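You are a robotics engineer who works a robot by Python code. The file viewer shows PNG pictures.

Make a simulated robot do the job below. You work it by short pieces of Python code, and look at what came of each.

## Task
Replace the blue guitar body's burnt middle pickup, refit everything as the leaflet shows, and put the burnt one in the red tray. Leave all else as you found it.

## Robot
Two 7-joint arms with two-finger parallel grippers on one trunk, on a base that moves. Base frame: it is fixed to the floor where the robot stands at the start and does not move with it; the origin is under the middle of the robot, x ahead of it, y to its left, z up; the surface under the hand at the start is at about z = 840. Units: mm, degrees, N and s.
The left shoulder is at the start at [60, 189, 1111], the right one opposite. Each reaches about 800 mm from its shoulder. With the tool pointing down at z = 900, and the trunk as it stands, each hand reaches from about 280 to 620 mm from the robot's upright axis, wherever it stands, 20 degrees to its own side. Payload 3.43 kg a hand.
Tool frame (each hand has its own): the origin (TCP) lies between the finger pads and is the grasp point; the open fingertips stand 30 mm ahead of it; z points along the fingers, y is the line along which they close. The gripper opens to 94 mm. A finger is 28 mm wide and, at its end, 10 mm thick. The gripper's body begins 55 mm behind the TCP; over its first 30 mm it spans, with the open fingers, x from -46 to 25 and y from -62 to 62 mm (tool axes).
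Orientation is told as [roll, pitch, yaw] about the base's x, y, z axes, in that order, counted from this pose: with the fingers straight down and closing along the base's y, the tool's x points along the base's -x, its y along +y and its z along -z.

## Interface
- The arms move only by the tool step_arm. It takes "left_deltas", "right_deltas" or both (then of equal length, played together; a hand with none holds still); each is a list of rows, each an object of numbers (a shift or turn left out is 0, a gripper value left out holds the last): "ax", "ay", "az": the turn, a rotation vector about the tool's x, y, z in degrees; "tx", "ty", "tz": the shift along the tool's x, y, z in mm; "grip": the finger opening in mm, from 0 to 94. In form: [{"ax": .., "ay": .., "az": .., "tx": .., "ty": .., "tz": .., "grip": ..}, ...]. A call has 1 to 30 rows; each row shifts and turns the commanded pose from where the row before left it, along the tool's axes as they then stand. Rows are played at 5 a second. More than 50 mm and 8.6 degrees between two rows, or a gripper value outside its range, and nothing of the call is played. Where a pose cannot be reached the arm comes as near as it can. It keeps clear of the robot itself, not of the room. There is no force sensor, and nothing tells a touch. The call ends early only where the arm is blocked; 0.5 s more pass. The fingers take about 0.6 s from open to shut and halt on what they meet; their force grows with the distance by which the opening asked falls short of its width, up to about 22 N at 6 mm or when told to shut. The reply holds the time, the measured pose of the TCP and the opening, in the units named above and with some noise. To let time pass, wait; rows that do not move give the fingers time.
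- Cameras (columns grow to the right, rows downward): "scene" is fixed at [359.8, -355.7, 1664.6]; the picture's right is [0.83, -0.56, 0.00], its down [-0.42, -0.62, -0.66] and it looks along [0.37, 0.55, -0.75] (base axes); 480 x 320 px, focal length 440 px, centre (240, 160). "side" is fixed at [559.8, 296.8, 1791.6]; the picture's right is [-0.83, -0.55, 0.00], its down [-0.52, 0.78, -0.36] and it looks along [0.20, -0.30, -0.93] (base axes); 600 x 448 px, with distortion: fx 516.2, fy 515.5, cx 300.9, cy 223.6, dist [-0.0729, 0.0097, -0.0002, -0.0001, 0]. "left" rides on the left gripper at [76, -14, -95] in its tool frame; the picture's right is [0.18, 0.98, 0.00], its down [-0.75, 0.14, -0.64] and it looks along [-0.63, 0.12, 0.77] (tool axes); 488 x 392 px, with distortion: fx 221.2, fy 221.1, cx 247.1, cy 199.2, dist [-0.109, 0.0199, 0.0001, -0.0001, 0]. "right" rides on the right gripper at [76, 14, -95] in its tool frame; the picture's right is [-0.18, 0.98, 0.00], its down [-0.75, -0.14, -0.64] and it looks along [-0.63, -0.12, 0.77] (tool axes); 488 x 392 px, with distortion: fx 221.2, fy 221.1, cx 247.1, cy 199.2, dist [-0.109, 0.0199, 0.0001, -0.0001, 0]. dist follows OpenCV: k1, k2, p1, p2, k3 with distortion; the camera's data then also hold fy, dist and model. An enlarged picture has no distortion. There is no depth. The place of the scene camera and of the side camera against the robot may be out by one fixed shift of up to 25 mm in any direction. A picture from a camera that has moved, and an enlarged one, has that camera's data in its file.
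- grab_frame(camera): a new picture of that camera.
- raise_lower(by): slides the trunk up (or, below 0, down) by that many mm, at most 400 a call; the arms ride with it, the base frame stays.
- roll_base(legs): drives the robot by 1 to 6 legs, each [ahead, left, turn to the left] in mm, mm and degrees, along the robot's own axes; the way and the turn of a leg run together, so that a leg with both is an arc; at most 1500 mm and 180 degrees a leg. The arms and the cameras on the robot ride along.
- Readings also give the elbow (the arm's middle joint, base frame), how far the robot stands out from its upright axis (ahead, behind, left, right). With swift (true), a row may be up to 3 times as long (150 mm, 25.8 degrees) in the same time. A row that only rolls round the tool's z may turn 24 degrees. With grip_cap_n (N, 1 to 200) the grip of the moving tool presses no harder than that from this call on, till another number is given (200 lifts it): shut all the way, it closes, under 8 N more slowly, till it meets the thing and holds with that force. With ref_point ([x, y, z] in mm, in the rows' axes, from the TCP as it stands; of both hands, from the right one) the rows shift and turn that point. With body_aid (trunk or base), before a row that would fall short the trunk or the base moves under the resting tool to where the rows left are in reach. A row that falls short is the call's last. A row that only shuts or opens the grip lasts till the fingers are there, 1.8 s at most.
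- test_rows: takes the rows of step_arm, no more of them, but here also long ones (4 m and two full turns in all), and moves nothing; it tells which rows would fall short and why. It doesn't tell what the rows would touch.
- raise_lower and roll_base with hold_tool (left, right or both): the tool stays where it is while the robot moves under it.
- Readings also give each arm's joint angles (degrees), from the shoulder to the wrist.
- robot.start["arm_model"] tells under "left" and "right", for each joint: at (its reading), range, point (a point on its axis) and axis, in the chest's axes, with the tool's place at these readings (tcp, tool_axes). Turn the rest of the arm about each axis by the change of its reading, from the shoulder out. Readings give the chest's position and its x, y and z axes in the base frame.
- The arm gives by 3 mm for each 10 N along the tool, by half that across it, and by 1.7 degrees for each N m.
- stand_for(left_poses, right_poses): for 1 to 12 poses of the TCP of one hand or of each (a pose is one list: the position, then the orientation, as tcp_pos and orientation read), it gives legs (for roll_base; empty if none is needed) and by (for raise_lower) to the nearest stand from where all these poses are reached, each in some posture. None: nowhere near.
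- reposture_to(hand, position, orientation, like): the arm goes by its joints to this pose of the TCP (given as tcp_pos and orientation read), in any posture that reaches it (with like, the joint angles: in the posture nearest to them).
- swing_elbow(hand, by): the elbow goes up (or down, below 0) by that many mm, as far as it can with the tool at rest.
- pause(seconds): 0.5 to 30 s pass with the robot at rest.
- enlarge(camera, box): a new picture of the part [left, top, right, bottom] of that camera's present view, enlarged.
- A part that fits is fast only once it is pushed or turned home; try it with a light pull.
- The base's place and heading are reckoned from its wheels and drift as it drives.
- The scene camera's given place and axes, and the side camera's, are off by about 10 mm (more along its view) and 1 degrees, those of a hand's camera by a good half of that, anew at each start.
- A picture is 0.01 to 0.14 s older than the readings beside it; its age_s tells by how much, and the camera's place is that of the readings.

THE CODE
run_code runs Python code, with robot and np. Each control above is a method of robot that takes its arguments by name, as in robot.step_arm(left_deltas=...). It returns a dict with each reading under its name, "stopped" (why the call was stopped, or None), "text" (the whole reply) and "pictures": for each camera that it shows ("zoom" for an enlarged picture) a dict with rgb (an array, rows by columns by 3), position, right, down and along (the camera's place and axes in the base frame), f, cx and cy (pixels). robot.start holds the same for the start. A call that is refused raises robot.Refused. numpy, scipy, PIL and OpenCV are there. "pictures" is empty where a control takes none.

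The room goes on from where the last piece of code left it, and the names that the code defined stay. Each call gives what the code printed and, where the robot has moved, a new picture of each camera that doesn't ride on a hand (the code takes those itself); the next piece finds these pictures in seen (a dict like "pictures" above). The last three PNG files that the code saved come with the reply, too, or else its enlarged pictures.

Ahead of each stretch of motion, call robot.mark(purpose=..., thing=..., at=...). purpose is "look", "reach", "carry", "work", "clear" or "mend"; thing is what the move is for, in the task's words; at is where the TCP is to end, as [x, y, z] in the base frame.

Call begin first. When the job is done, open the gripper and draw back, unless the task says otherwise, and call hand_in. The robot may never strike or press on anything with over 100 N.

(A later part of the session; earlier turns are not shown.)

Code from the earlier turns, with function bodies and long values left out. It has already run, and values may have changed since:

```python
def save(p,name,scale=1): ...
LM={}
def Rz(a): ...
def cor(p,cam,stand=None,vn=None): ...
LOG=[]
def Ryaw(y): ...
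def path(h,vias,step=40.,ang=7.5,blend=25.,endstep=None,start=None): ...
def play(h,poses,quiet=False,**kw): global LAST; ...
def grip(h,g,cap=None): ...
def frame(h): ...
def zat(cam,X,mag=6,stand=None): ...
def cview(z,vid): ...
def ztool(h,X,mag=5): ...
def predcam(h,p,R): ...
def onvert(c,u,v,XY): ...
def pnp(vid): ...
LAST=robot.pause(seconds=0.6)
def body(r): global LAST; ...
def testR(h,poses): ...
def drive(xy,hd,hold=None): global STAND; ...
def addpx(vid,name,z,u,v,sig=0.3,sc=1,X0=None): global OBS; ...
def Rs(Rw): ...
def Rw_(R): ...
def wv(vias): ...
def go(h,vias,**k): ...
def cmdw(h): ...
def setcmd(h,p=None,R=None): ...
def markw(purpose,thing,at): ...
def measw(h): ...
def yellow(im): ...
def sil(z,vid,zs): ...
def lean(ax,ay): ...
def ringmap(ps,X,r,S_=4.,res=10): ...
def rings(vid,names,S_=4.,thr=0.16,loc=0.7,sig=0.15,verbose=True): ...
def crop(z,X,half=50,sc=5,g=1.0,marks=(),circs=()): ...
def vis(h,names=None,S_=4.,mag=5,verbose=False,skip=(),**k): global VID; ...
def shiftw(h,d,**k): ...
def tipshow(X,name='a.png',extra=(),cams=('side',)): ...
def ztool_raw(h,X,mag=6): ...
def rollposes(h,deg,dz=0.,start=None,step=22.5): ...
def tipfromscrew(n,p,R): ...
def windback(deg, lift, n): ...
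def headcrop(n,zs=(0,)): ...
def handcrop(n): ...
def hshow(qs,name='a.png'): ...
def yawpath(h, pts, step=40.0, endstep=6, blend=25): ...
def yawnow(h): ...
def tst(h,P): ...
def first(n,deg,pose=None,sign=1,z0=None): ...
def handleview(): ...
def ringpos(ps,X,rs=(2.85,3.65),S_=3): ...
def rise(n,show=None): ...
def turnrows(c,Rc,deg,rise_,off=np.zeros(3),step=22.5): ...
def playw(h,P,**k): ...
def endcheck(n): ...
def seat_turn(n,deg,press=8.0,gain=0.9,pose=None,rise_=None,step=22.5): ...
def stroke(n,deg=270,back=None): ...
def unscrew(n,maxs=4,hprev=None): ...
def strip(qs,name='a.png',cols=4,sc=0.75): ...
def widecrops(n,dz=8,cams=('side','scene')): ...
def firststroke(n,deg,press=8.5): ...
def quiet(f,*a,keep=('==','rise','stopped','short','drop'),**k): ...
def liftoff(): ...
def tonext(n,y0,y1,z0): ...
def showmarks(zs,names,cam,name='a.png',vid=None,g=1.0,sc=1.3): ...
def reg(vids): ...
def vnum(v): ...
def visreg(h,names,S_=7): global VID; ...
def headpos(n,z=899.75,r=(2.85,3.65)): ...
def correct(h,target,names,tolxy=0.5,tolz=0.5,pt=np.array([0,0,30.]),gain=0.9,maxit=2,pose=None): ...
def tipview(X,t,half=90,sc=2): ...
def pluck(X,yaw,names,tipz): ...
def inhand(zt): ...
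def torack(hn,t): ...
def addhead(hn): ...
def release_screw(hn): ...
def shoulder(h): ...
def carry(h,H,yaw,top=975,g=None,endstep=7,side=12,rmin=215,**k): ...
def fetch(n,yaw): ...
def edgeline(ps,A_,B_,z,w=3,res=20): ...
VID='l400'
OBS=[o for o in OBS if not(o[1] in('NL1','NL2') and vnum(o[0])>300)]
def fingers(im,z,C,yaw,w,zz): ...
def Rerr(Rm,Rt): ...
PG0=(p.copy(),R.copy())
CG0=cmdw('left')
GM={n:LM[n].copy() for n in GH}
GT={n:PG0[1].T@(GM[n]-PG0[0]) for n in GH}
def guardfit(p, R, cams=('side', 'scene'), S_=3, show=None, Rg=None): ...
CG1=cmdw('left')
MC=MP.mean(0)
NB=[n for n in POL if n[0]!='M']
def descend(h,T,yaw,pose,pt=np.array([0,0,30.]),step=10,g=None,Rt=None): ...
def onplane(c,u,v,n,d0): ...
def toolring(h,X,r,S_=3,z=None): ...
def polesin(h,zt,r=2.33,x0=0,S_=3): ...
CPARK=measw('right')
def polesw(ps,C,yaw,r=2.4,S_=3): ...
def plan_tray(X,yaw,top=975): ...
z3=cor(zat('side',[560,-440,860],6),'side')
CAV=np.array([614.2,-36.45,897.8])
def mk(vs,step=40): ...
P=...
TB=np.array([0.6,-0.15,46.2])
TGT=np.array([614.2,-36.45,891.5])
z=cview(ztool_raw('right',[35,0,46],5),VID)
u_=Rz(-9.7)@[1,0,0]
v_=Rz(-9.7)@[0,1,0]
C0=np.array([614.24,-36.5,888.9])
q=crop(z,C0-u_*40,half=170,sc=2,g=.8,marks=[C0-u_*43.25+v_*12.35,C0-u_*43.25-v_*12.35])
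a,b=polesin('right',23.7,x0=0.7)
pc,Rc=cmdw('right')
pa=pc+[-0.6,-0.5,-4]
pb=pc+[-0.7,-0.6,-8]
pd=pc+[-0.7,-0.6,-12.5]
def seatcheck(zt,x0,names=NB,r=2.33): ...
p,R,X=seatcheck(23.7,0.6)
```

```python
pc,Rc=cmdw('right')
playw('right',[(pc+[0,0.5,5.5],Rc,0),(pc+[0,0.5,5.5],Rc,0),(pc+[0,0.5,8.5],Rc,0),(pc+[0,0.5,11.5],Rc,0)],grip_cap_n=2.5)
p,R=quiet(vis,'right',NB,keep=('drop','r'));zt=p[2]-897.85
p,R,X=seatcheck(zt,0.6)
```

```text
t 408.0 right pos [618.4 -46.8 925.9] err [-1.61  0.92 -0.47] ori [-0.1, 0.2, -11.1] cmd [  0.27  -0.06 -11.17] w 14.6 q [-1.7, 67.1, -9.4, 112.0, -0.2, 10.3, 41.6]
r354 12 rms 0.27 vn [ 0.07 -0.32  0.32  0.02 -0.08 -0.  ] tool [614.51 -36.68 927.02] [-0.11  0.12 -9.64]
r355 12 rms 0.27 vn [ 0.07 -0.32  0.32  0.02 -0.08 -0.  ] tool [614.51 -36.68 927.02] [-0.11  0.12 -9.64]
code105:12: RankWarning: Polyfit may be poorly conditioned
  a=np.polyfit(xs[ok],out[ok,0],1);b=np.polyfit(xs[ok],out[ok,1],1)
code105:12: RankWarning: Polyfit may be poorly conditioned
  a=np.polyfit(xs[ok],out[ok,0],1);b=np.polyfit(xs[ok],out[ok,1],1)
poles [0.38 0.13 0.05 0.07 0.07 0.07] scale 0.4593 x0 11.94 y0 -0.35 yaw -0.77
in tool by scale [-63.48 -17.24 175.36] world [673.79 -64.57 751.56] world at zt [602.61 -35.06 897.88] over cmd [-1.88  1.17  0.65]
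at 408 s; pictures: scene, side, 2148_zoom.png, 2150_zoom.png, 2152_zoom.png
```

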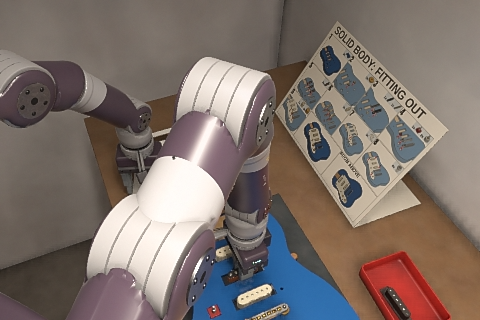

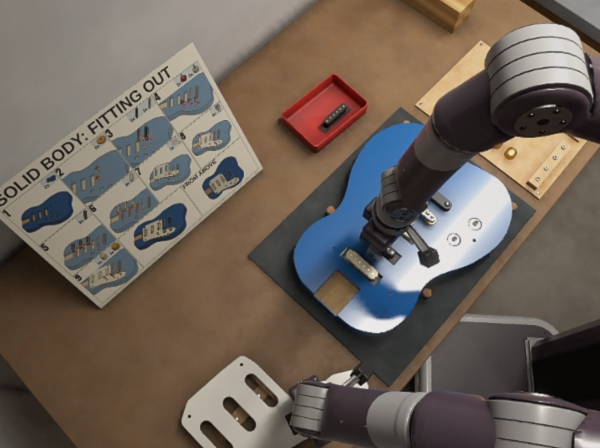

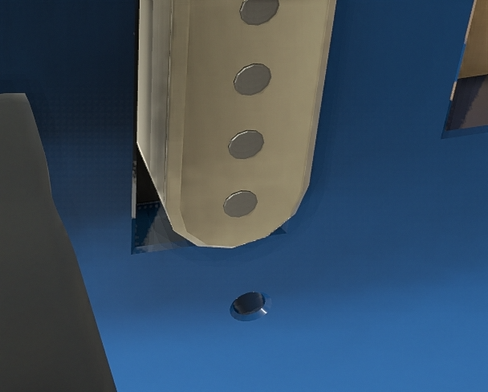

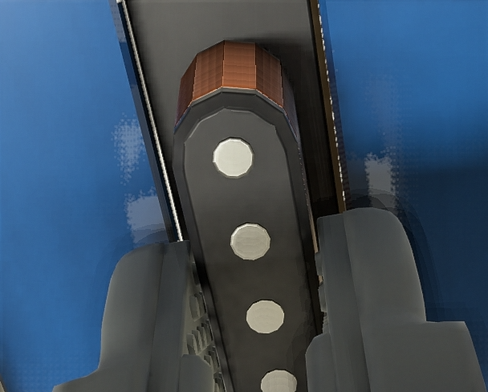

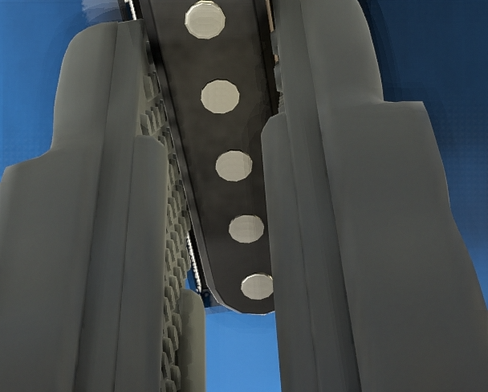

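```python
p,R,X=seatcheck(23.7,0.6)
for l in LOG[-48:]: print(l.get('t'),l.get('right_tcp_pos'),l.get('right_gripper_width'),l.get('stopped'))
```

```text
r356 12 rms 0.27 vn [ 0.06 -0.32  0.32  0.02 -0.08 -0.  ] tool [614.51 -36.68 927.02] [-0.11  0.12 -9.64]
poles [0.28 0.36 0.35 0.33 0.32 0.3 ] scale 1.0146 x0 -0.28 y0 -0.22 yaw 0.06
in tool by scale [ 0.82 -0.02 21.99] world [613.65 -36.59 905.03] world at zt [614.69 -36.98 903.32] over cmd [-1.88  1.17  0.65]
334.9 [408.8, -387.3, 889.4] 18.7 None
338.3 [473.2, -149.6, 945.9] 18.8 None
339.3 [471.7, -151.3, 924.2] 18.8 None
340.2 [471.9, -150.5, 924.0] 7.8 None
341.2 [471.9, -150.8, 945.4] 7.8 None
343.8 [416.5, -356.3, 897.5] 7.8 None
344.5 [416.1, -354.9, 899.3] 7.8 None
345.4 [414.4, -355.7, 898.7] 7.8 None
346.4 [413.3, -355.1, 893.5] 8.0 None
347.1 [413.2, -354.6, 894.5] 7.9 None
347.7 [415.8, -356.0, 893.5] 7.9 None
348.4 [414.7, -356.3, 893.0] 7.9 None
349.2 [414.5, -356.9, 889.5] 7.9 None
349.7 [414.6, -356.8, 889.4] 7.9 None
350.5 [414.8, -355.3, 890.0] 18.9 stopped in row 1 (right hand): the arm was blocked; the commanded pose is now the measured one
353.0 [514.5, -366.0, 972.3] 30.5 None
356.7 [515.2, -367.6, 973.9] 30.5 None
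357.8 [515.1, -367.4, 974.0] 30.5 None
358.5 [514.9, -367.6, 974.1] 30.5 None
359.5 [514.7, -367.6, 974.0] 30.5 None
360.6 [515.3, -367.5, 974.0] 30.5 None
361.9 [515.1, -367.5, 973.9] 30.5 None
365.7 [515.4, -367.5, 974.0] 30.5 None
368.8 [617.8, -45.7, 945.1] 34.0 None
369.9 [617.6, -45.1, 921.2] 30.0 None
370.6 [617.7, -45.5, 921.2] 19.3 None
372.0 [618.0, -45.8, 954.0] 19.3 None
375.5 [594.1, -480.4, 897.8] 19.3 None
376.4 [593.5, -480.8, 888.7] 19.3 None
377.2 [593.3, -480.6, 888.2] 33.5 None
380.6 [616.3, -46.0, 942.2] 30.4 None
381.8 [617.8, -46.9, 922.6] 26.5 None
382.2 [618.7, -45.8, 921.3] 26.5 None
382.8 [618.3, -45.5, 921.4] 14.0 None
384.2 [618.5, -45.9, 953.8] 14.1 None
388.1 [842.2, -264.5, 918.1] 14.1 None
389.2 [843.0, -263.6, 887.9] 14.1 None
390.0 [844.2, -262.8, 887.3] 24.3 None
395.9 [474.5, -483.9, 916.0] 29.1 None
397.5 [473.1, -483.8, 910.0] 29.1 None
398.5 [473.8, -481.3, 892.1] 29.1 None
399.0 [474.3, -480.7, 891.0] 14.0 None
401.0 [585.0, -331.8, 970.2] 14.0 None
403.7 [618.1, -44.1, 961.5] 14.0 None
405.0 [618.8, -45.9, 938.1] 14.0 None
406.1 [620.0, -45.0, 928.8] 14.0 None
406.9 [620.0, -46.0, 922.4] 14.0 None
408.0 [618.4, -46.8, 925.9] 14.6 None
at 408 s; pictures: 2160_zoom.png, 2162_zoom.png, 2164_zoom.png
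```

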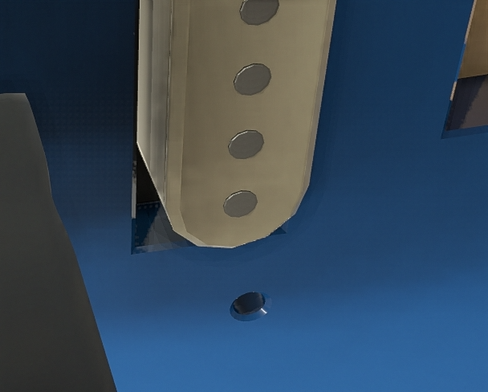

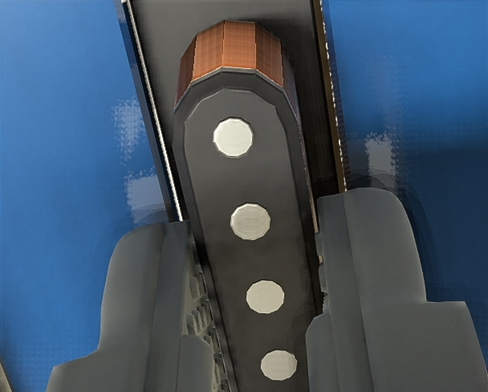

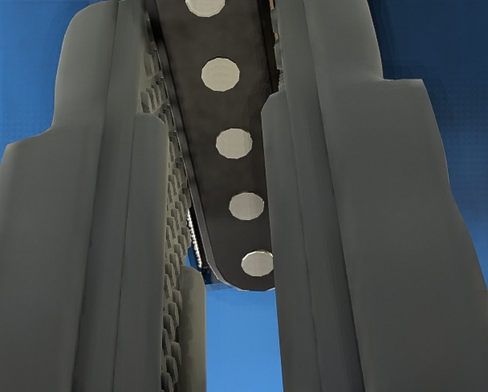

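```python
markw('mend','new pickup',CAV+[0,0,23])
pc,Rc=cmdw('right')
playw('right',[(pc+[0.3,0,-3.5],Rc),(pc+[0.3,0,-6.5],Rc)],quiet=True)
p,R,X=seatcheck(22.1,0.8)
```

```text
r357 12 rms 0.29 vn [ 0.    0.23 -0.36 -0.02 -0.08 -0.03] tool [614.99 -37.07 920.6 ] [-0.1   0.18 -9.63]
poles [0.27 0.36 0.36 0.37 0.36 0.31] scale 0.9982 x0 0.71 y0 -0.08 yaw 0.07
in tool by scale [ 0.58 -0.11 22.31] world [614.33 -37.11 898.3 ] world at zt [614.2  -37.06 898.5 ] over cmd [-1.69  0.78  0.73]
at 409 s; pictures: scene, side, 2172_zoom.png, 2174_zoom.png, 2176_zoom.png
```

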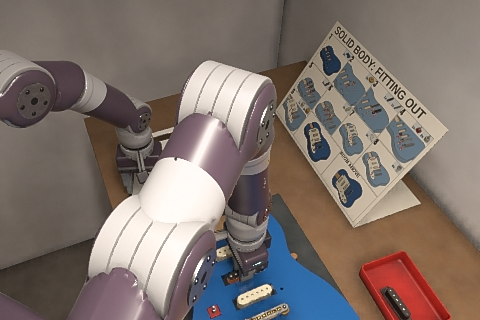

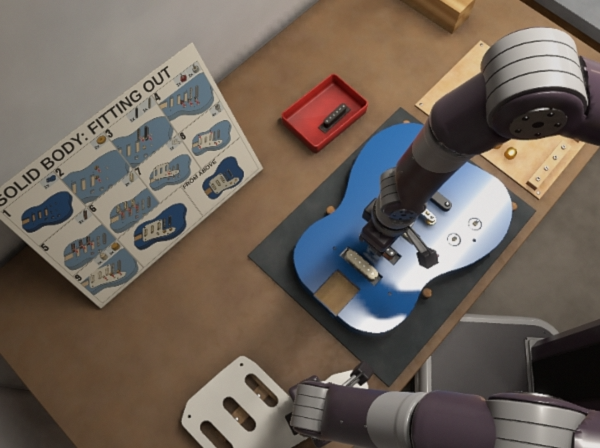

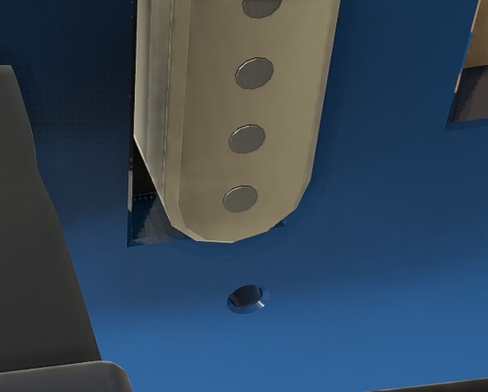

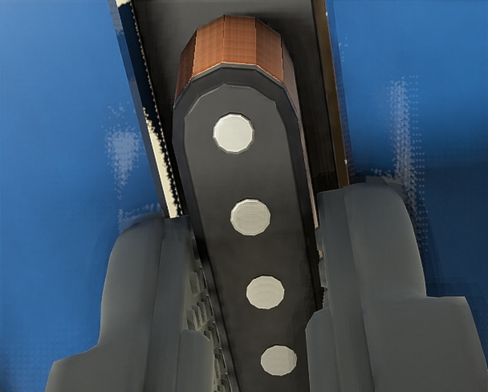

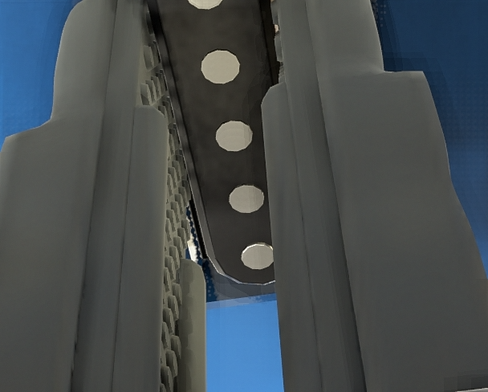

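```python
pc,Rc=cmdw('right');pc=pc+[0,0.9,0]
playw('right',[(pc,Rc),(pc,Rc,20),(pc+[0,0,6],Rc,20),(pc+[0,0,13],Rc,20)],quiet=True,grip_cap_n=200)
p,R=quiet(vis,'right',NB,keep=('drop','r'))
ps=[cview(zat('right',CAV+u_*k,5),VID) for k in(-16,16)]
polesw(ps,CAV,-9.7,r=2.33);print(p-cmdw('right')[0])
```

```text
r358 12 rms 0.21 vn [ 0.28 -0.02 -0.36  0.01  0.03 -0.04] tool [614.48 -35.91 933.29] [-0.24  0.18 -9.73]
poles [0.25 0.36 0.36 0.35 0.36 0.36] scale 1.0022 centre at given z 614.51 -37.11 by scale [614.35 -37.06 898.09] yaw -9.72
[-2.21  1.04  0.42]
at 411 s; pictures: scene, side, 2185_zoom.png, 2187_zoom.png, 2189_zoom.png
```

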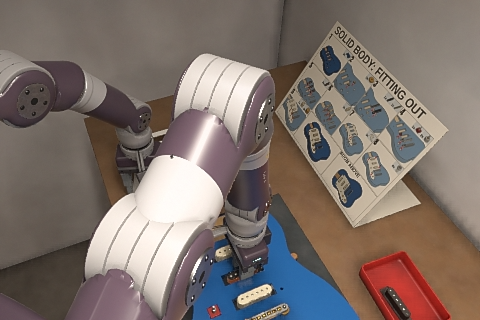

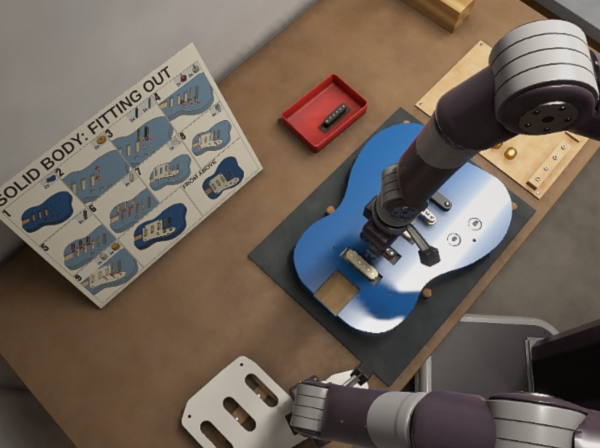

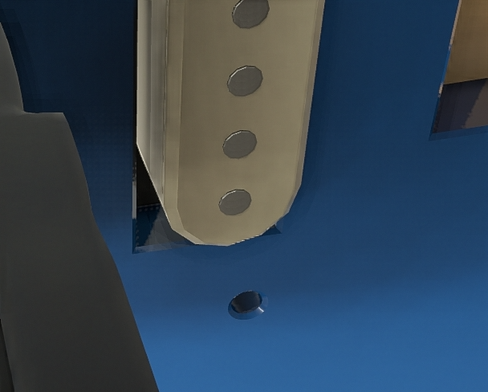

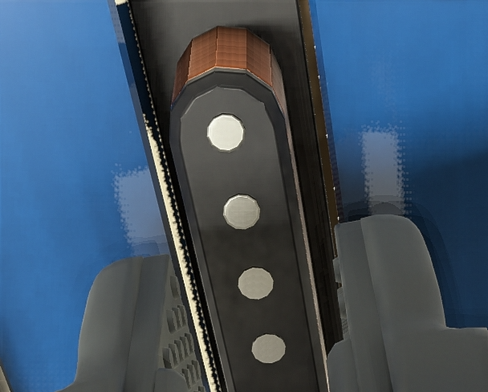

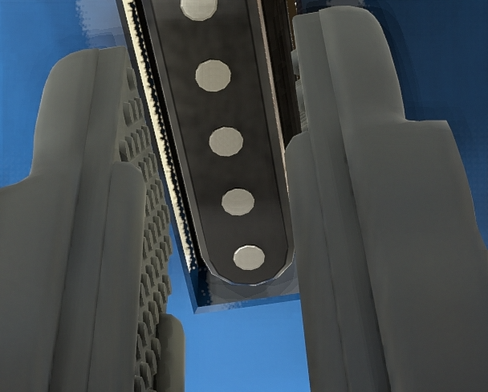

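```python
markw('work','new pickup',CAV+[0,0,31])
pc,Rc=cmdw('right');pc=pc+[0,-0.5,0]
playw('right',[(pc,Rc,3),(pc+[0,0,-5],Rc,3),(pc+[0,0.3,-9.5],Rc,3),(pc+[0,0.8,-13.5],Rc,3),(pc+[0,0.8,-13.5],Rc,3)])
p,R=quiet(vis,'right',NB,keep=('drop','r'));print(p-cmdw('right')[0])
ps=[cview(zat('right',CAV+u_*k,5),VID) for k in(-16,16)]
for k in(-26,-15.6): print(ringpos(ps,CAV+u_*k,(2.33,),3))
```

```text
t 412.1 right pos [619.3 -47.  927.4] err [-1.04 -0.47  8.03] ori [-0.2, 0.1, -11.2] cmd [  0.27  -0.06 -11.17] w 2.9 q [-1.6, 67.3, -9.2, 110.9, -0.6, 11.2, 42.0]
r359 12 rms 0.30 vn [ 0.95 -0.1  -0.28  0.04  0.02 -0.  ] tool [615.52 -36.76 928.48] [-0.21  0.02 -9.73]
[-1.16 -0.11  9.11]
(array([ 0.18, -0.56]), np.float64(0.2652468906749611))
(array([ 0.31, -0.52]), np.float64(0.37528215877935756))
at 412 s; pictures: scene, side, 2198_zoom.png, 2200_zoom.png, 2202_zoom.png
```

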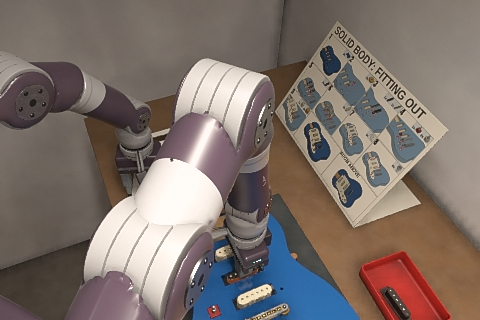

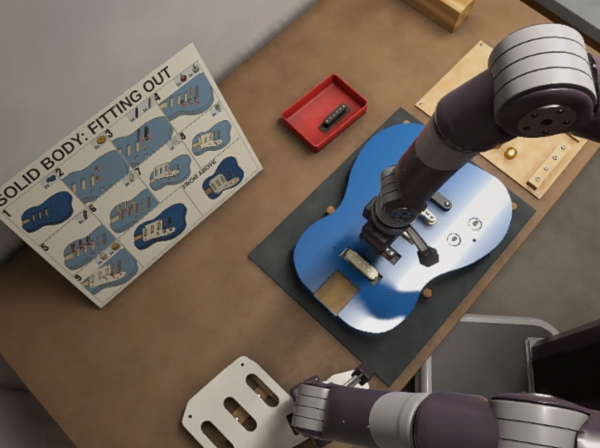

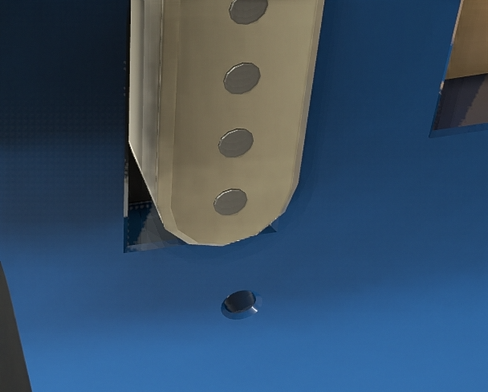

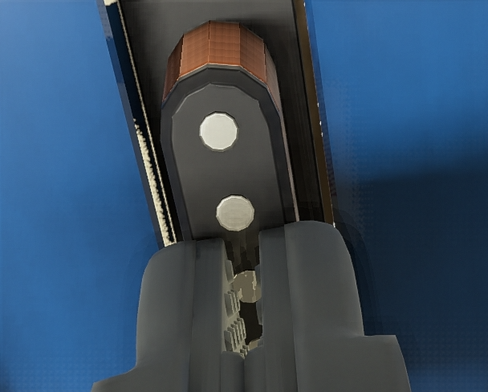

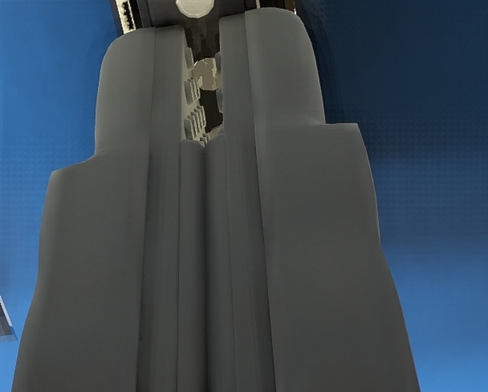

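```python
print(CPARK)
zc=cor(zat('side',[601,-471,866],6),'side')
CC,_,YC=polesw([zc],[601,-471,866.9],-9.7,r=2.4,S_=4)
pc,Rc=cmdw('right');markw('clear','new pickup',pc+[0,0,40])
playw('right',[(pc+[0,0,8],Rc,3),(pc+[0,0,20],Rc,8)],quiet=True)
markw('reach','pickup cover',CC+[0,0,19.7])
Hc=CC+[0,0,42];pc=cmdw('right')[0]
P=path('right',wv([(pc+[2,-10,18],-9.7,14),([640,-250,960],-9.7,28),(Hc+[3,25,30],YC,32),(Hc,YC,32)]),blend=40,endstep=7)
if tst('right',P): play('right',P)
fc=cor(frame('right'),'right');ps=[cor(zat('right',CC+u_*k,5),'right') for k in(-16,16)]
C1,C2,Y1=polesw(ps,CC,YC,r=2.4,S_=4);print(measw('right')[0])
z=cor(zat('side',CAV,6),'side');polesw([z],CAV,-9.7,r=2.33);save(z,'a.png',1.3)
```

```text
(array([ 600.18, -471.3 ,  888.13]), array([[-0.99,  0.17, -0.  ],
       [ 0.17,  0.99, -0.  ],
       [ 0.  , -0.  , -1.  ]]))
Traceback (most recent call last):
  File "code137", line 3, in <module>
    CC,_,YC=polesw([zc],[601,-471,866.9],-9.7,r=2.4,S_=4)
            ~~~~~~^^^^^^^^^^^^^^^^^^^^^^^^^^^^^^^^^^^^^^^
  File "code107", line 5, in polesw
    X=np.array(C)+u*x;d,s=ringpos(ps,X,(r,),S_);out.append(np.r_[X[:2]+d,s])
                          ~~~~~~~^^^^^^^^^^^^^^
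  File "code64", line 6, in ringpos
    da=.5*(m[a-1,b]-m[a+1,b])/(m[a-1,b]-2*m[a,b]+m[a+1,b]);db=.5*(m[a,b-1]-m[a,b+1])/(m[a,b-1]-2*m[a,b]+m[a,b+1])
                    ~^^^^^^^
IndexError: index 81 is out of bounds for axis 0 with size 81
at 412 s; pictures: 2205_zoom.png
```

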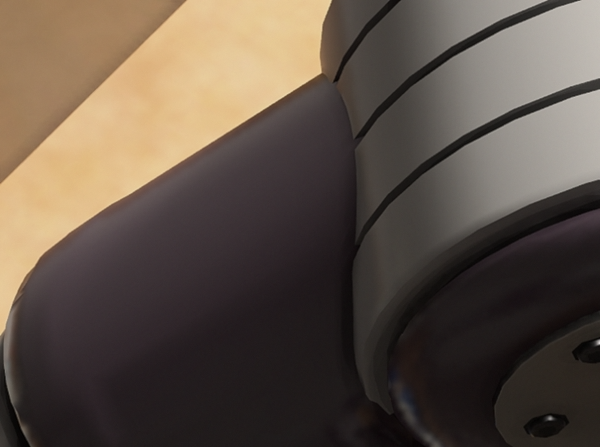

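```python
def ringpos(ps,X,rs=(2.85,3.65),S_=3):
    m=0
    for r in rs: mm,ax=ringmap(ps,X,r,S_);m=m+mm
    a,b=np.unravel_index(m.argmax(),m.shape)
    if not(0<a<len(ax)-1 and 0<b<len(ax)-1): return -np.array([ax[a],ax[b]]),0.
    da=.5*(m[a-1,b]-m[a+1,b])/(m[a-1,b]-2*m[a,b]+m[a+1,b]);db=.5*(m[a,b-1]-m[a,b+1])/(m[a,b-1]-2*m[a,b]+m[a,b+1])
    return -np.array([ax[a]+da/10,ax[b]+db/10]),m[a,b]
try: CC,_,YC=polesw([z3],[601,-471,866.9],-9.7,r=2.4,S_=4)
except Exception as e: print(e);CC=np.array([600.2,-471.3,866.9]);YC=-9.7
if np.linalg.norm(CC[:2]-[600.2,-471.3])>4 or abs(YC+9.7)>3: CC=np.array([600.2,-471.3,866.9]);YC=-9.7
pc,Rc=cmdw('right');markw('reach','pickup cover',CC+[0,0,19.7])
Hc=CC+[0,0,42]
P=path('right',wv([(pc+[0,0,22],-9.7,3),(pc+[2,-10,40],-9.7,14),([640,-250,960],-9.7,28),(Hc+[3,25,30],YC,32),(Hc,YC,32)]),blend=40,endstep=7)
if tst('right',P): play('right',P)
ps=[cor(zat('right',CC+u_*k,5),'right') for k in(-16,16)]
C1,C2,Y1=polesw(ps,CC,YC,r=2.4,S_=4);print(measw('right')[0])
z=cor(zat('side',CAV,6),'side');polesw([z],CAV,-9.7,r=2.33);save(z,'a.png',1.3);save(frame('right'),'c.png',1.5)
```

```text
poles [0.14 0.18 0.22 0.2  0.2  0.25] scale 1.0036 centre at given z 600.13 -472.91 by scale [ 600.01 -470.16  870.23] yaw -9.25
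15 every row is in reach
t 415.8 right pos [ 593.1 -482.5  912.3] err [ 0.13 -0.25  3.4 ] ori [0.0, 0.4, -10.5] cmd [  0.     0.   -10.67] w 32.1 q [67.0, 67.4, -4.3, 106.0, -0.7, 11.2, -27.2]
poles [0.31 0.3  0.21 0.23 0.25 0.26] scale 1.0087 centre at given z 599.36 -472.48 by scale [ 598.74 -472.3   868.11] yaw -9.69
[ 599.47 -473.35  912.55]
poles [0.44 0.47 0.45 0.47 0.48 0.49] scale 1.0009 centre at given z 614.31 -37.04 by scale [614.27 -36.73 898.63] yaw -9.76
at 416 s; pictures: scene, side, a.png, c.png
```

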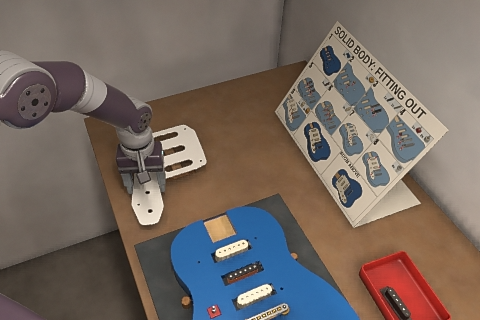

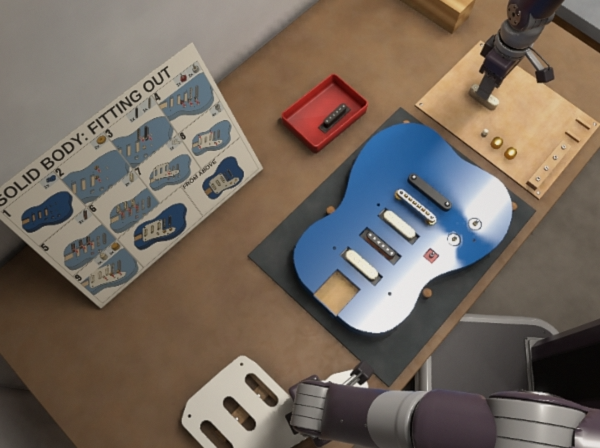

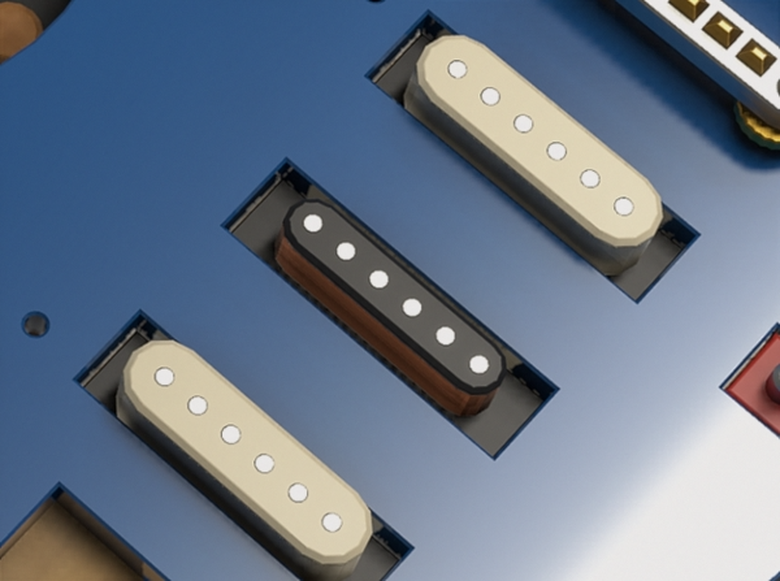

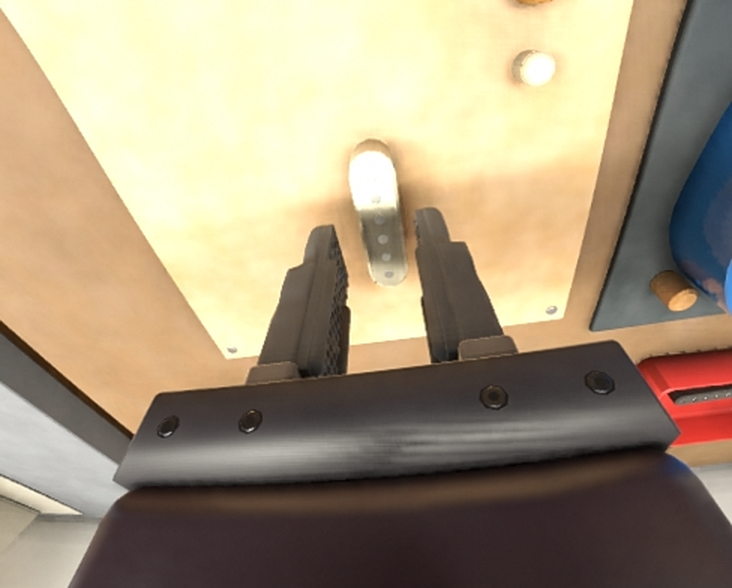

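```python
def pin(zt,x0=0,r=2.4):
    a,b=polesin('right',zt,r=r,x0=x0);c=np.array([76,14,-95.]);X=c+(np.array([a[1],b[1],zt])-c)/a[0];print('in tool',X);return X,np.degrees(b[0])
X,dy=pin(44.5,0.5)
pm,Rm=measw('right');Cw=pm+Rm@X
descend('right',Cw,-9.7,(pm,Rm),pt=np.array([0,0,21.]))
X,dy=pin(21,0);print(measw('right')[0])
```

```text
poles [0.31 0.3  0.2  0.22 0.23 0.25] scale 1.0020 x0 -0.06 y0 1.26 yaw 0.53
in tool [ 0.1   1.28 44.22]
poles [0.29 0.21 0.26 0.26 0.23 0.18] scale 1.0121 x0 -2.27 y0 -0.26 yaw 0.10
in tool [-1.34 -0.09 19.62]
[ 598.37 -471.72  887.41]
at 418 s; pictures: scene, side, 2220_zoom.png, 2224_zoom.png, 2226_zoom.png
```

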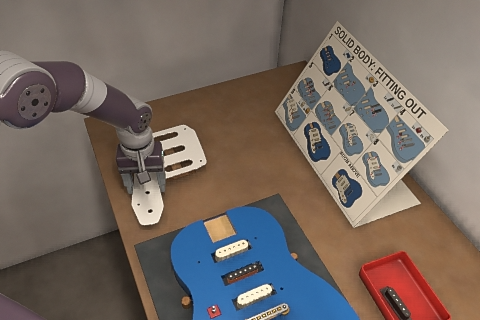

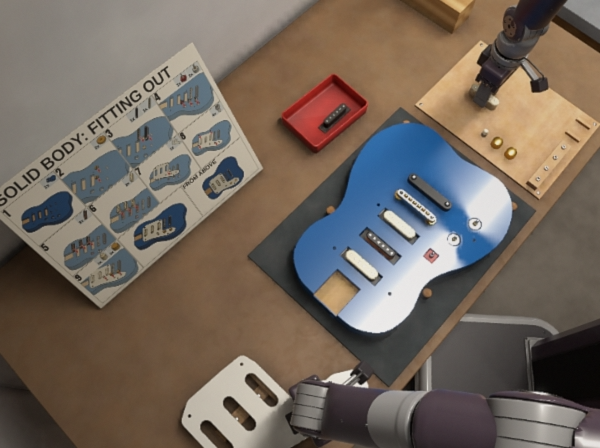

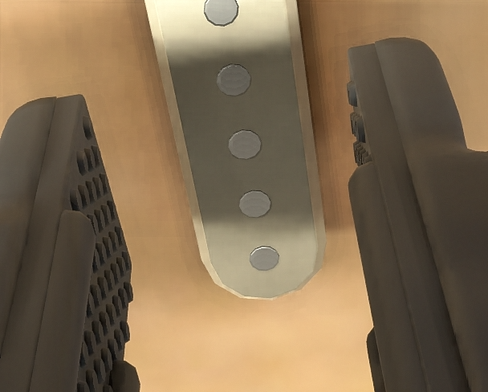

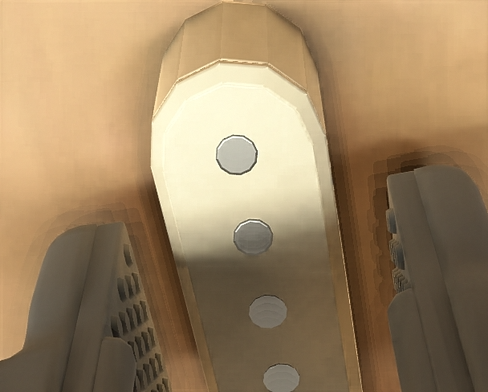

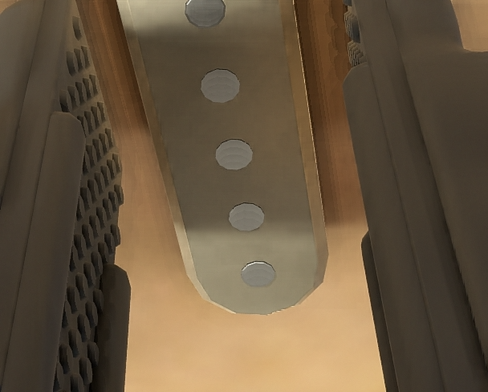

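```python
pc,Rc=cmdw('right')
playw('right',[(pc+[0.8,0,2.2],Rc,26),(pc+[0.8,0,2.2],Rc,0)]);grip('right',0) if LAST['right_gripper_width']>20.5 else None
X,dy=pin(21,-0.5)
TC=X.copy();PK=np.array([614.3,-37.0,897.85])
markw('carry','pickup cover',[614.3,-37,901.13+TC[2]])
TB=TC+[0,0,21.8];Hc=PK+[0,0,9]-Ryaw(-9.7)@TB+[1.5,-0.5,0]
pc=cmdw('right')[0]
P=path('right',wv([(pc+[0,0,28],-9.7),(pc+[8,35,80],-9.7),([640,-250,972],-9.7),(Hc+[2,-18,20],-9.7),(Hc,-9.7)]),blend=35,endstep=6)
if tst('right',P): play('right',P)
p,R=quiet(vis,'right',NB,keep=('drop','r'));X,dy=pin(TC[2],TC[0]);print(p+R@TB,PK)
save(frame('right'),'c.png',2)
```

```text
t 418.5 right pos [ 593.7 -481.1  890.4] err [ 0.08 -0.15  2.52] ori [-0.2, 0.0, -11.0] cmd [  0.01  -0.3  -11.11] w 19.2 q [66.8, 70.6, -3.3, 103.5, -1.2, 9.0, -26.0]
poles [0.27 0.24 0.22 0.24 0.23 0.17] scale 0.9948 x0 0.28 y0 -0.02 yaw 0.08
in tool [-0.11 -0.09 21.61]
15 every row is in reach
t 422.6 right pos [617.1 -46.9 952.2] err [-2.24  0.34  1.94] ori [-0.3, -0.1, -11.0] cmd [  0.     0.   -11.12] w 19.2 q [-1.8, 57.5, 1.0, 108.7, -0.9, 12.8, 42.3]
r360 6 rms 0.31 vn [ 0.14  0.55 -0.74 -0.1   0.01 -0.03] tool [613.97 -37.09 951.45] [-0.29 -0.05 -9.58]
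poles [0.27 0.16 0.24 0.27 0.22 0.18] scale 1.0008 x0 -0.24 y0 -0.09 yaw 0.07
in tool [-0.18 -0.08 21.51]
[614.06 -37.42 908.04] [614.3  -37.   897.85]
at 423 s; pictures: scene, side, c.png
```

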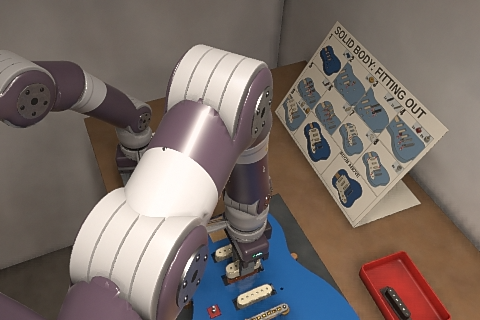

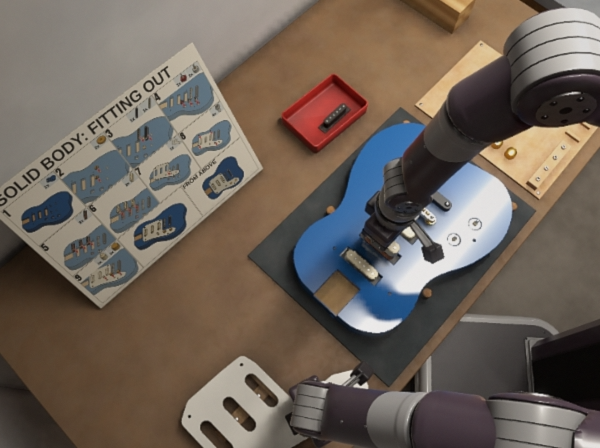

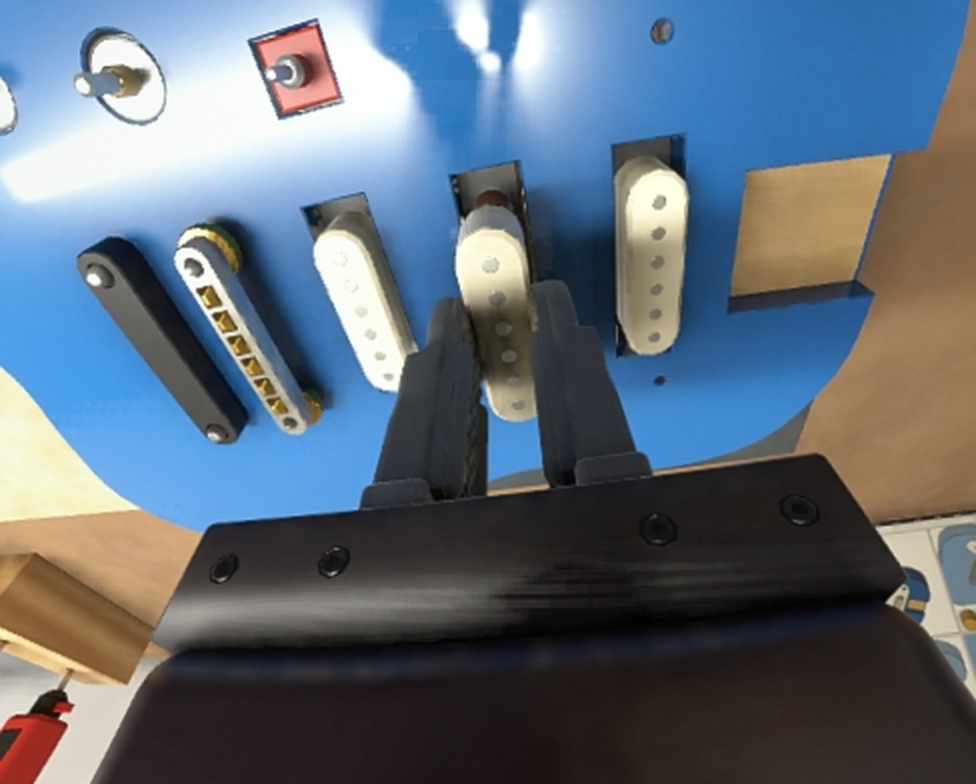

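```python
TC=np.array([-0.15,-0.08,21.5]);TB=TC+[0,0,21.8];TGT=np.array([614.3,-36.9,900.0])
descend('right',TGT,-9.7,(p,R),pt=TB)
p,R=correct('right',TGT,NB,tolxy=0.55,tolz=1.5,pt=TB,maxit=1)
print(len([o for o in OBS if o[0]==VID]))
```

```text
err [-0.7  -0.44  0.46] [-0.36  0.08 -9.57]
err [ 0.13  0.1  -0.01] [-0.19  0.11 -9.67]
6
at 424 s; pictures: scene, side, 2261_zoom.png, 2262_zoom.png, 2263_zoom.png
```

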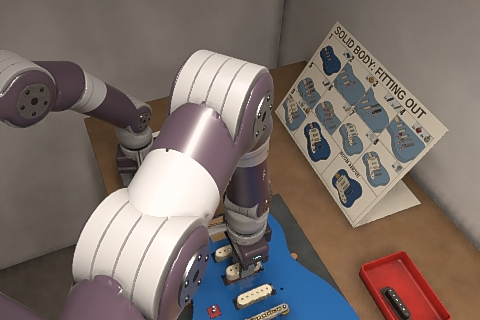

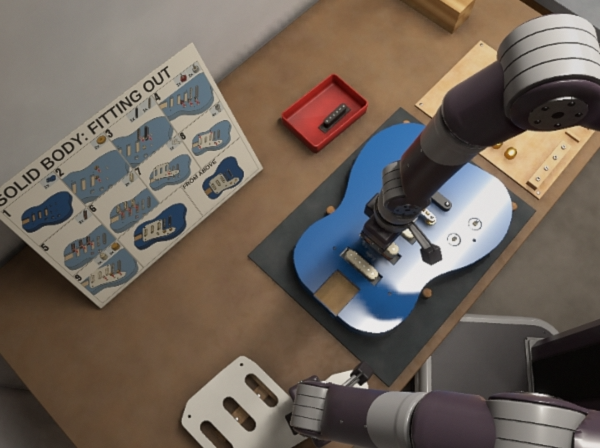

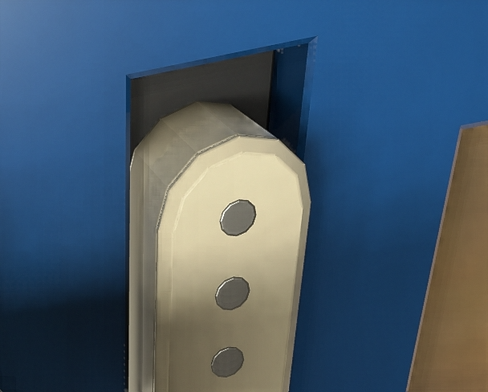

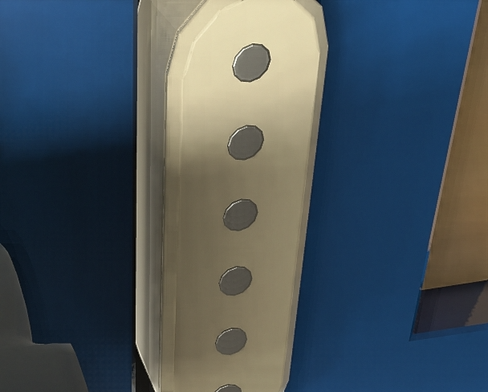

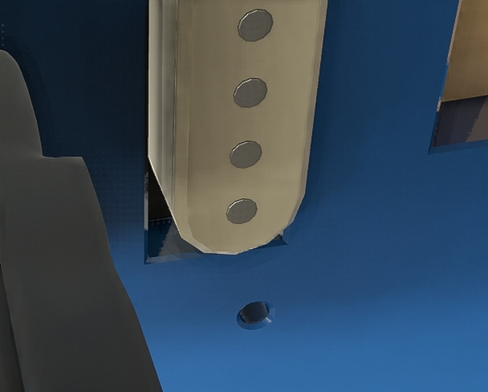

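```python
shiftw('right',[0,0,-9],step=4,endstep=4)
p,R=quiet(vis,'right',NB,keep=('drop','r'));X,dy=pin(TC[2],TC[0]);print('dots',p+R@X,'over',p-cmdw('right')[0])
```

```text
t 424.8 right pos [618.2 -47.4 932.8] err [-0.7  -0.07 -0.72] ori [-0.3, 0.0, -11.1] cmd [  0.24   0.04 -11.22] w 19.2 q [-1.7, 60.3, 1.7, 106.6, -0.7, 11.4, 42.0]
r363 12 rms 0.32 vn [ 0.44 -0.48 -0.5   0.02 -0.02 -0.08] tool [614.6  -37.29 933.56] [-0.23  0.21 -9.59]
poles [0.27 0.15 0.22 0.24 0.19 0.19] scale 0.9987 x0 -0.16 y0 -0.08 yaw 0.05
in tool [-0.26 -0.1  21.65]
dots [614.74 -37.51 911.9 ] over [-0.67  0.2   0.04]
at 425 s; pictures: scene, side, 2272_zoom.png, 2274_zoom.png, 2276_zoom.png
```

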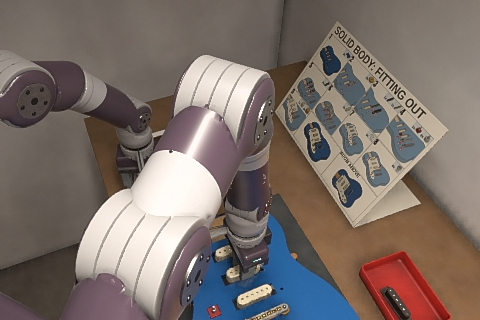

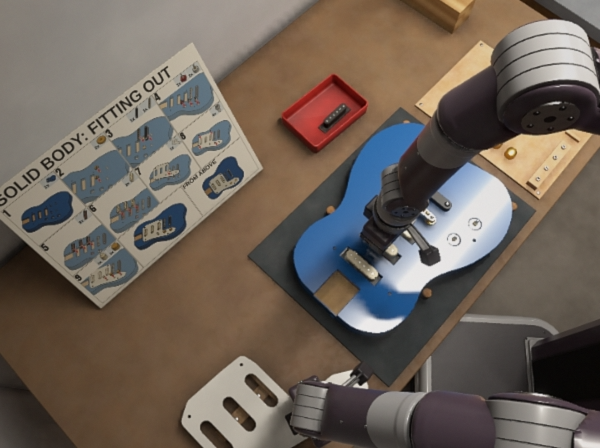

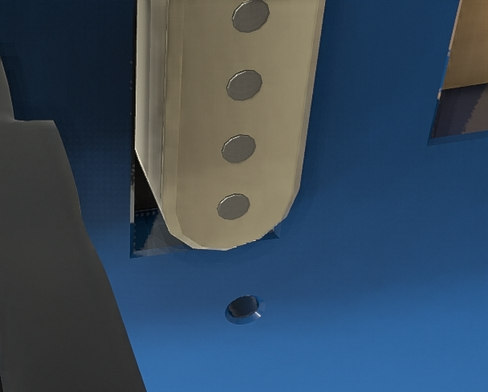

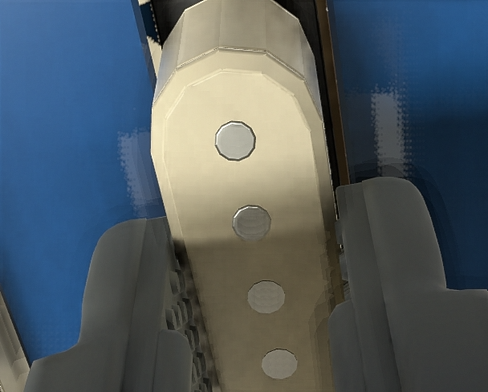

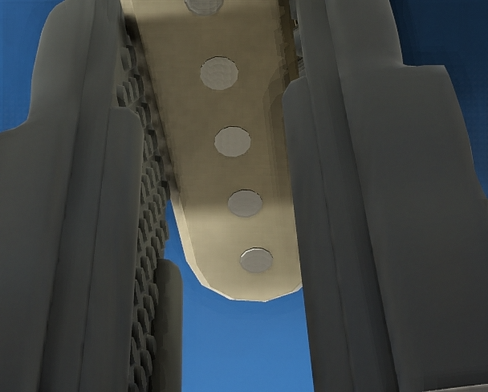

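```python
markw('work','pickup cover',MC+[0,0,21.5])
pc,Rc=cmdw('right')
playw('right',[(pc+[-0.5,1.0,-3],Rc),(pc+[-0.6,1.3,-7],Rc),(pc+[-0.6,1.3,-11],Rc),(pc+[-0.6,1.3,-14.5],Rc),(pc+[-0.6,1.3,-17],Rc),(pc+[-0.6,1.3,-17],Rc)])
p,R=quiet(vis,'right',NB,keep=('drop','r'));X,dy=pin(TC[2],TC[0]);print('dots',p+R@X,MC,'over',p-cmdw('right')[0])
```

```text
t 426.1 right pos [617.4 -45.5 922. ] err [-0.93  0.52  5.48] ori [-0.3, -0.1, -11.0] cmd [  0.24   0.04 -11.22] w 19.2 q [-1.9, 62.3, 2.0, 104.9, -1.1, 10.9, 42.6]
r364 12 rms 0.25 vn [ 0.56  0.63 -0.25 -0.05 -0.01 -0.01] tool [613.76 -36.14 923.05] [-0.31  0.01 -9.57]
poles [0.26 0.16 0.28 0.26 0.19 0.21] scale 0.9968 x0 -0.14 y0 -0.09 yaw -0.02
in tool [-0.39 -0.13 21.88]
dots [614.09 -36.45 901.17] [614.23 -36.42 901.13] over [-0.91  0.05  6.53]
at 426 s; pictures: scene, side, 2285_zoom.png, 2287_zoom.png, 2289_zoom.png
```

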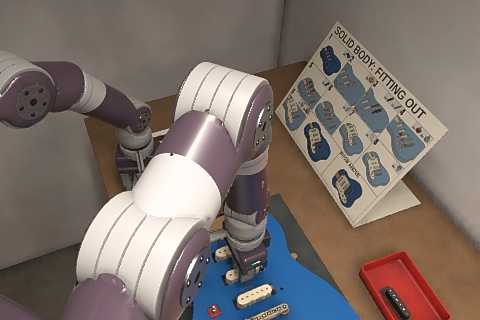

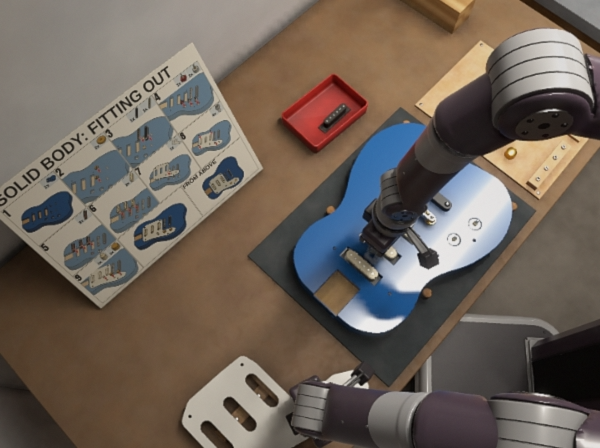

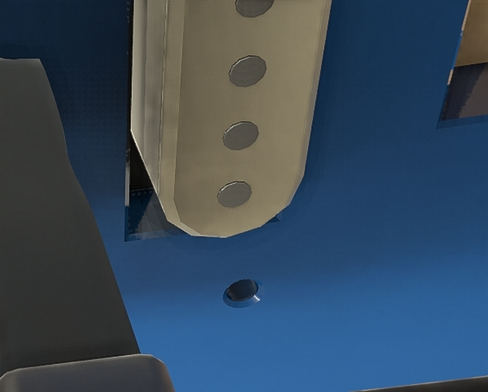

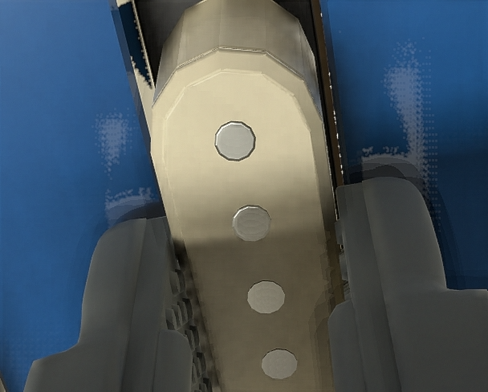

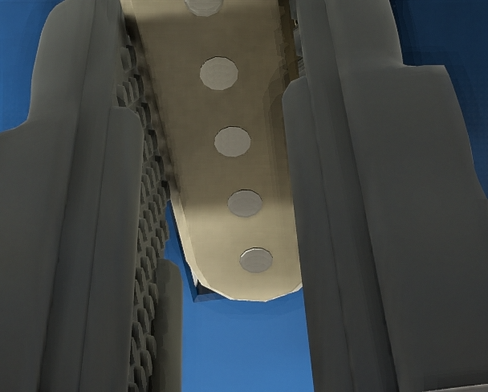

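```python
pc,Rc=cmdw('right');markw('clear','pickup cover',pc+[0,0,45])
playw('right',[(pc+[0,0,5.5],Rc),(pc+[0,0,6.5],Rc,30)],quiet=True)
Hs=np.r_[LM['RH1'][:2],925];markw('reach','pickguard screw',Hs)
pc=cmdw('right')[0]
P=path('right',wv([(pc+[0,0,22],-9.7,30),(pc+[-4,-14,42],-9.7,28),([525,-235,962],-9.6,22),(Hs+[10,10,30],-9.6,19),(Hs,-9.6,19)]),blend=35,endstep=7)
if tst('right',P): play('right',P)
z=cor(zat('side',MC,6),'side');polesw([z],MC,-9.7,r=2.4)
for pre in 'NB': 
    Cn=np.mean([LM[pre+str(i)] for i in range(1,7)],0);print(Cn);polesw([cor(zat('side',Cn,6),'side')],Cn,-9.7,r=2.4)
save(z,'a.png',1.3)
print(PG0,CG0,CG1,GT,GM,cmdw('left'),measw('left'),sep='\n')
```

```text
13 every row is in reach
t 432.3 right pos [ 413.1 -356.   926.6] err [-0.94  0.29  1.6 ] ori [-0.3, 0.5, -11.0] cmd [  0.     0.   -11.02] w 19.6 q [70.9, 49.6, 27.4, 134.7, 0.7, -31.6, -32.0]
poles [0.25 0.24 0.24 0.25 0.23 0.23] scale 0.9987 centre at given z 614.35 -36.11 by scale [614.41 -36.54 899.97] yaw -9.65
[623.34  16.8  901.15]
poles [0.23 0.23 0.22 0.23 0.23 0.25] scale 1.0051 centre at given z 623.48 16.85 by scale [623.19  18.28 905.71] yaw -10.24
[605.14 -89.62 901.12]
poles [0.25 0.22 0.23 0.23 0.26 0.25] scale 1.0042 centre at given z 605.32 -89.53 by scale [605.16 -87.9  904.89] yaw -9.58
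(array([ 508.46, -110.47,  919.79]), array([[-0.48, -0.88, -0.  ],
       [-0.88,  0.48,  0.  ],
       [-0.  ,  0.  , -1.  ]]))
(array([ 511.14, -110.7 ,  917.99]), array([[-0.48, -0.88,  0.  ],
       [-0.88,  0.48, -0.  ],
       [ 0.  , -0.01, -1.  ]]))
(array([ 511.14, -110.7 ,  945.99]), array([[-0.48, -0.88,  0.  ],
       [-0.88,  0.48, -0.  ],
       [ 0.  , -0.01, -1.  ]]))
{'Q1': array([14.13, -2.6 , 28.19]), 'Q2': array([ 67.48, -10.49,  28.16]), 'Q3': array([-41.8 ,   4.09,  28.17]), 'GA': array([-193.79,  -92.76,   28.26]), 'GB': array([ -76.54, -129.95,   28.26]), 'GC': array([-147.26,   29.7 ,   28.37]), 'GD': array([47.25, 16.63, 28.44])}
{'Q1': array([ 503.9 , -124.08,  891.6 ]), 'Q2': array([ 485.09, -174.63,  891.61]), 'Q3': array([525.01, -71.86, 891.64]), 'GA': array([683.14,  14.6 , 891.47]), 'GB': array([ 659.19, -106.05,  891.42]), 'GC': array([553.42,  32.88, 891.47]), 'GD': array([ 471.09, -143.83,  891.36])}
(array([558., 275., 897.]), array([[-0.48, -0.88,  0.  ],
       [-0.88,  0.48, -0.  ],
       [ 0.  , -0.01, -1.  ]]))
(array([555.93, 275.99, 898.63]), array([[-0.48, -0.88, -0.  ],
       [-0.88,  0.48, -0.  ],
       [ 0.  ,  0.  , -1.  ]]))
at 432 s; pictures: scene, side, a.png
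```

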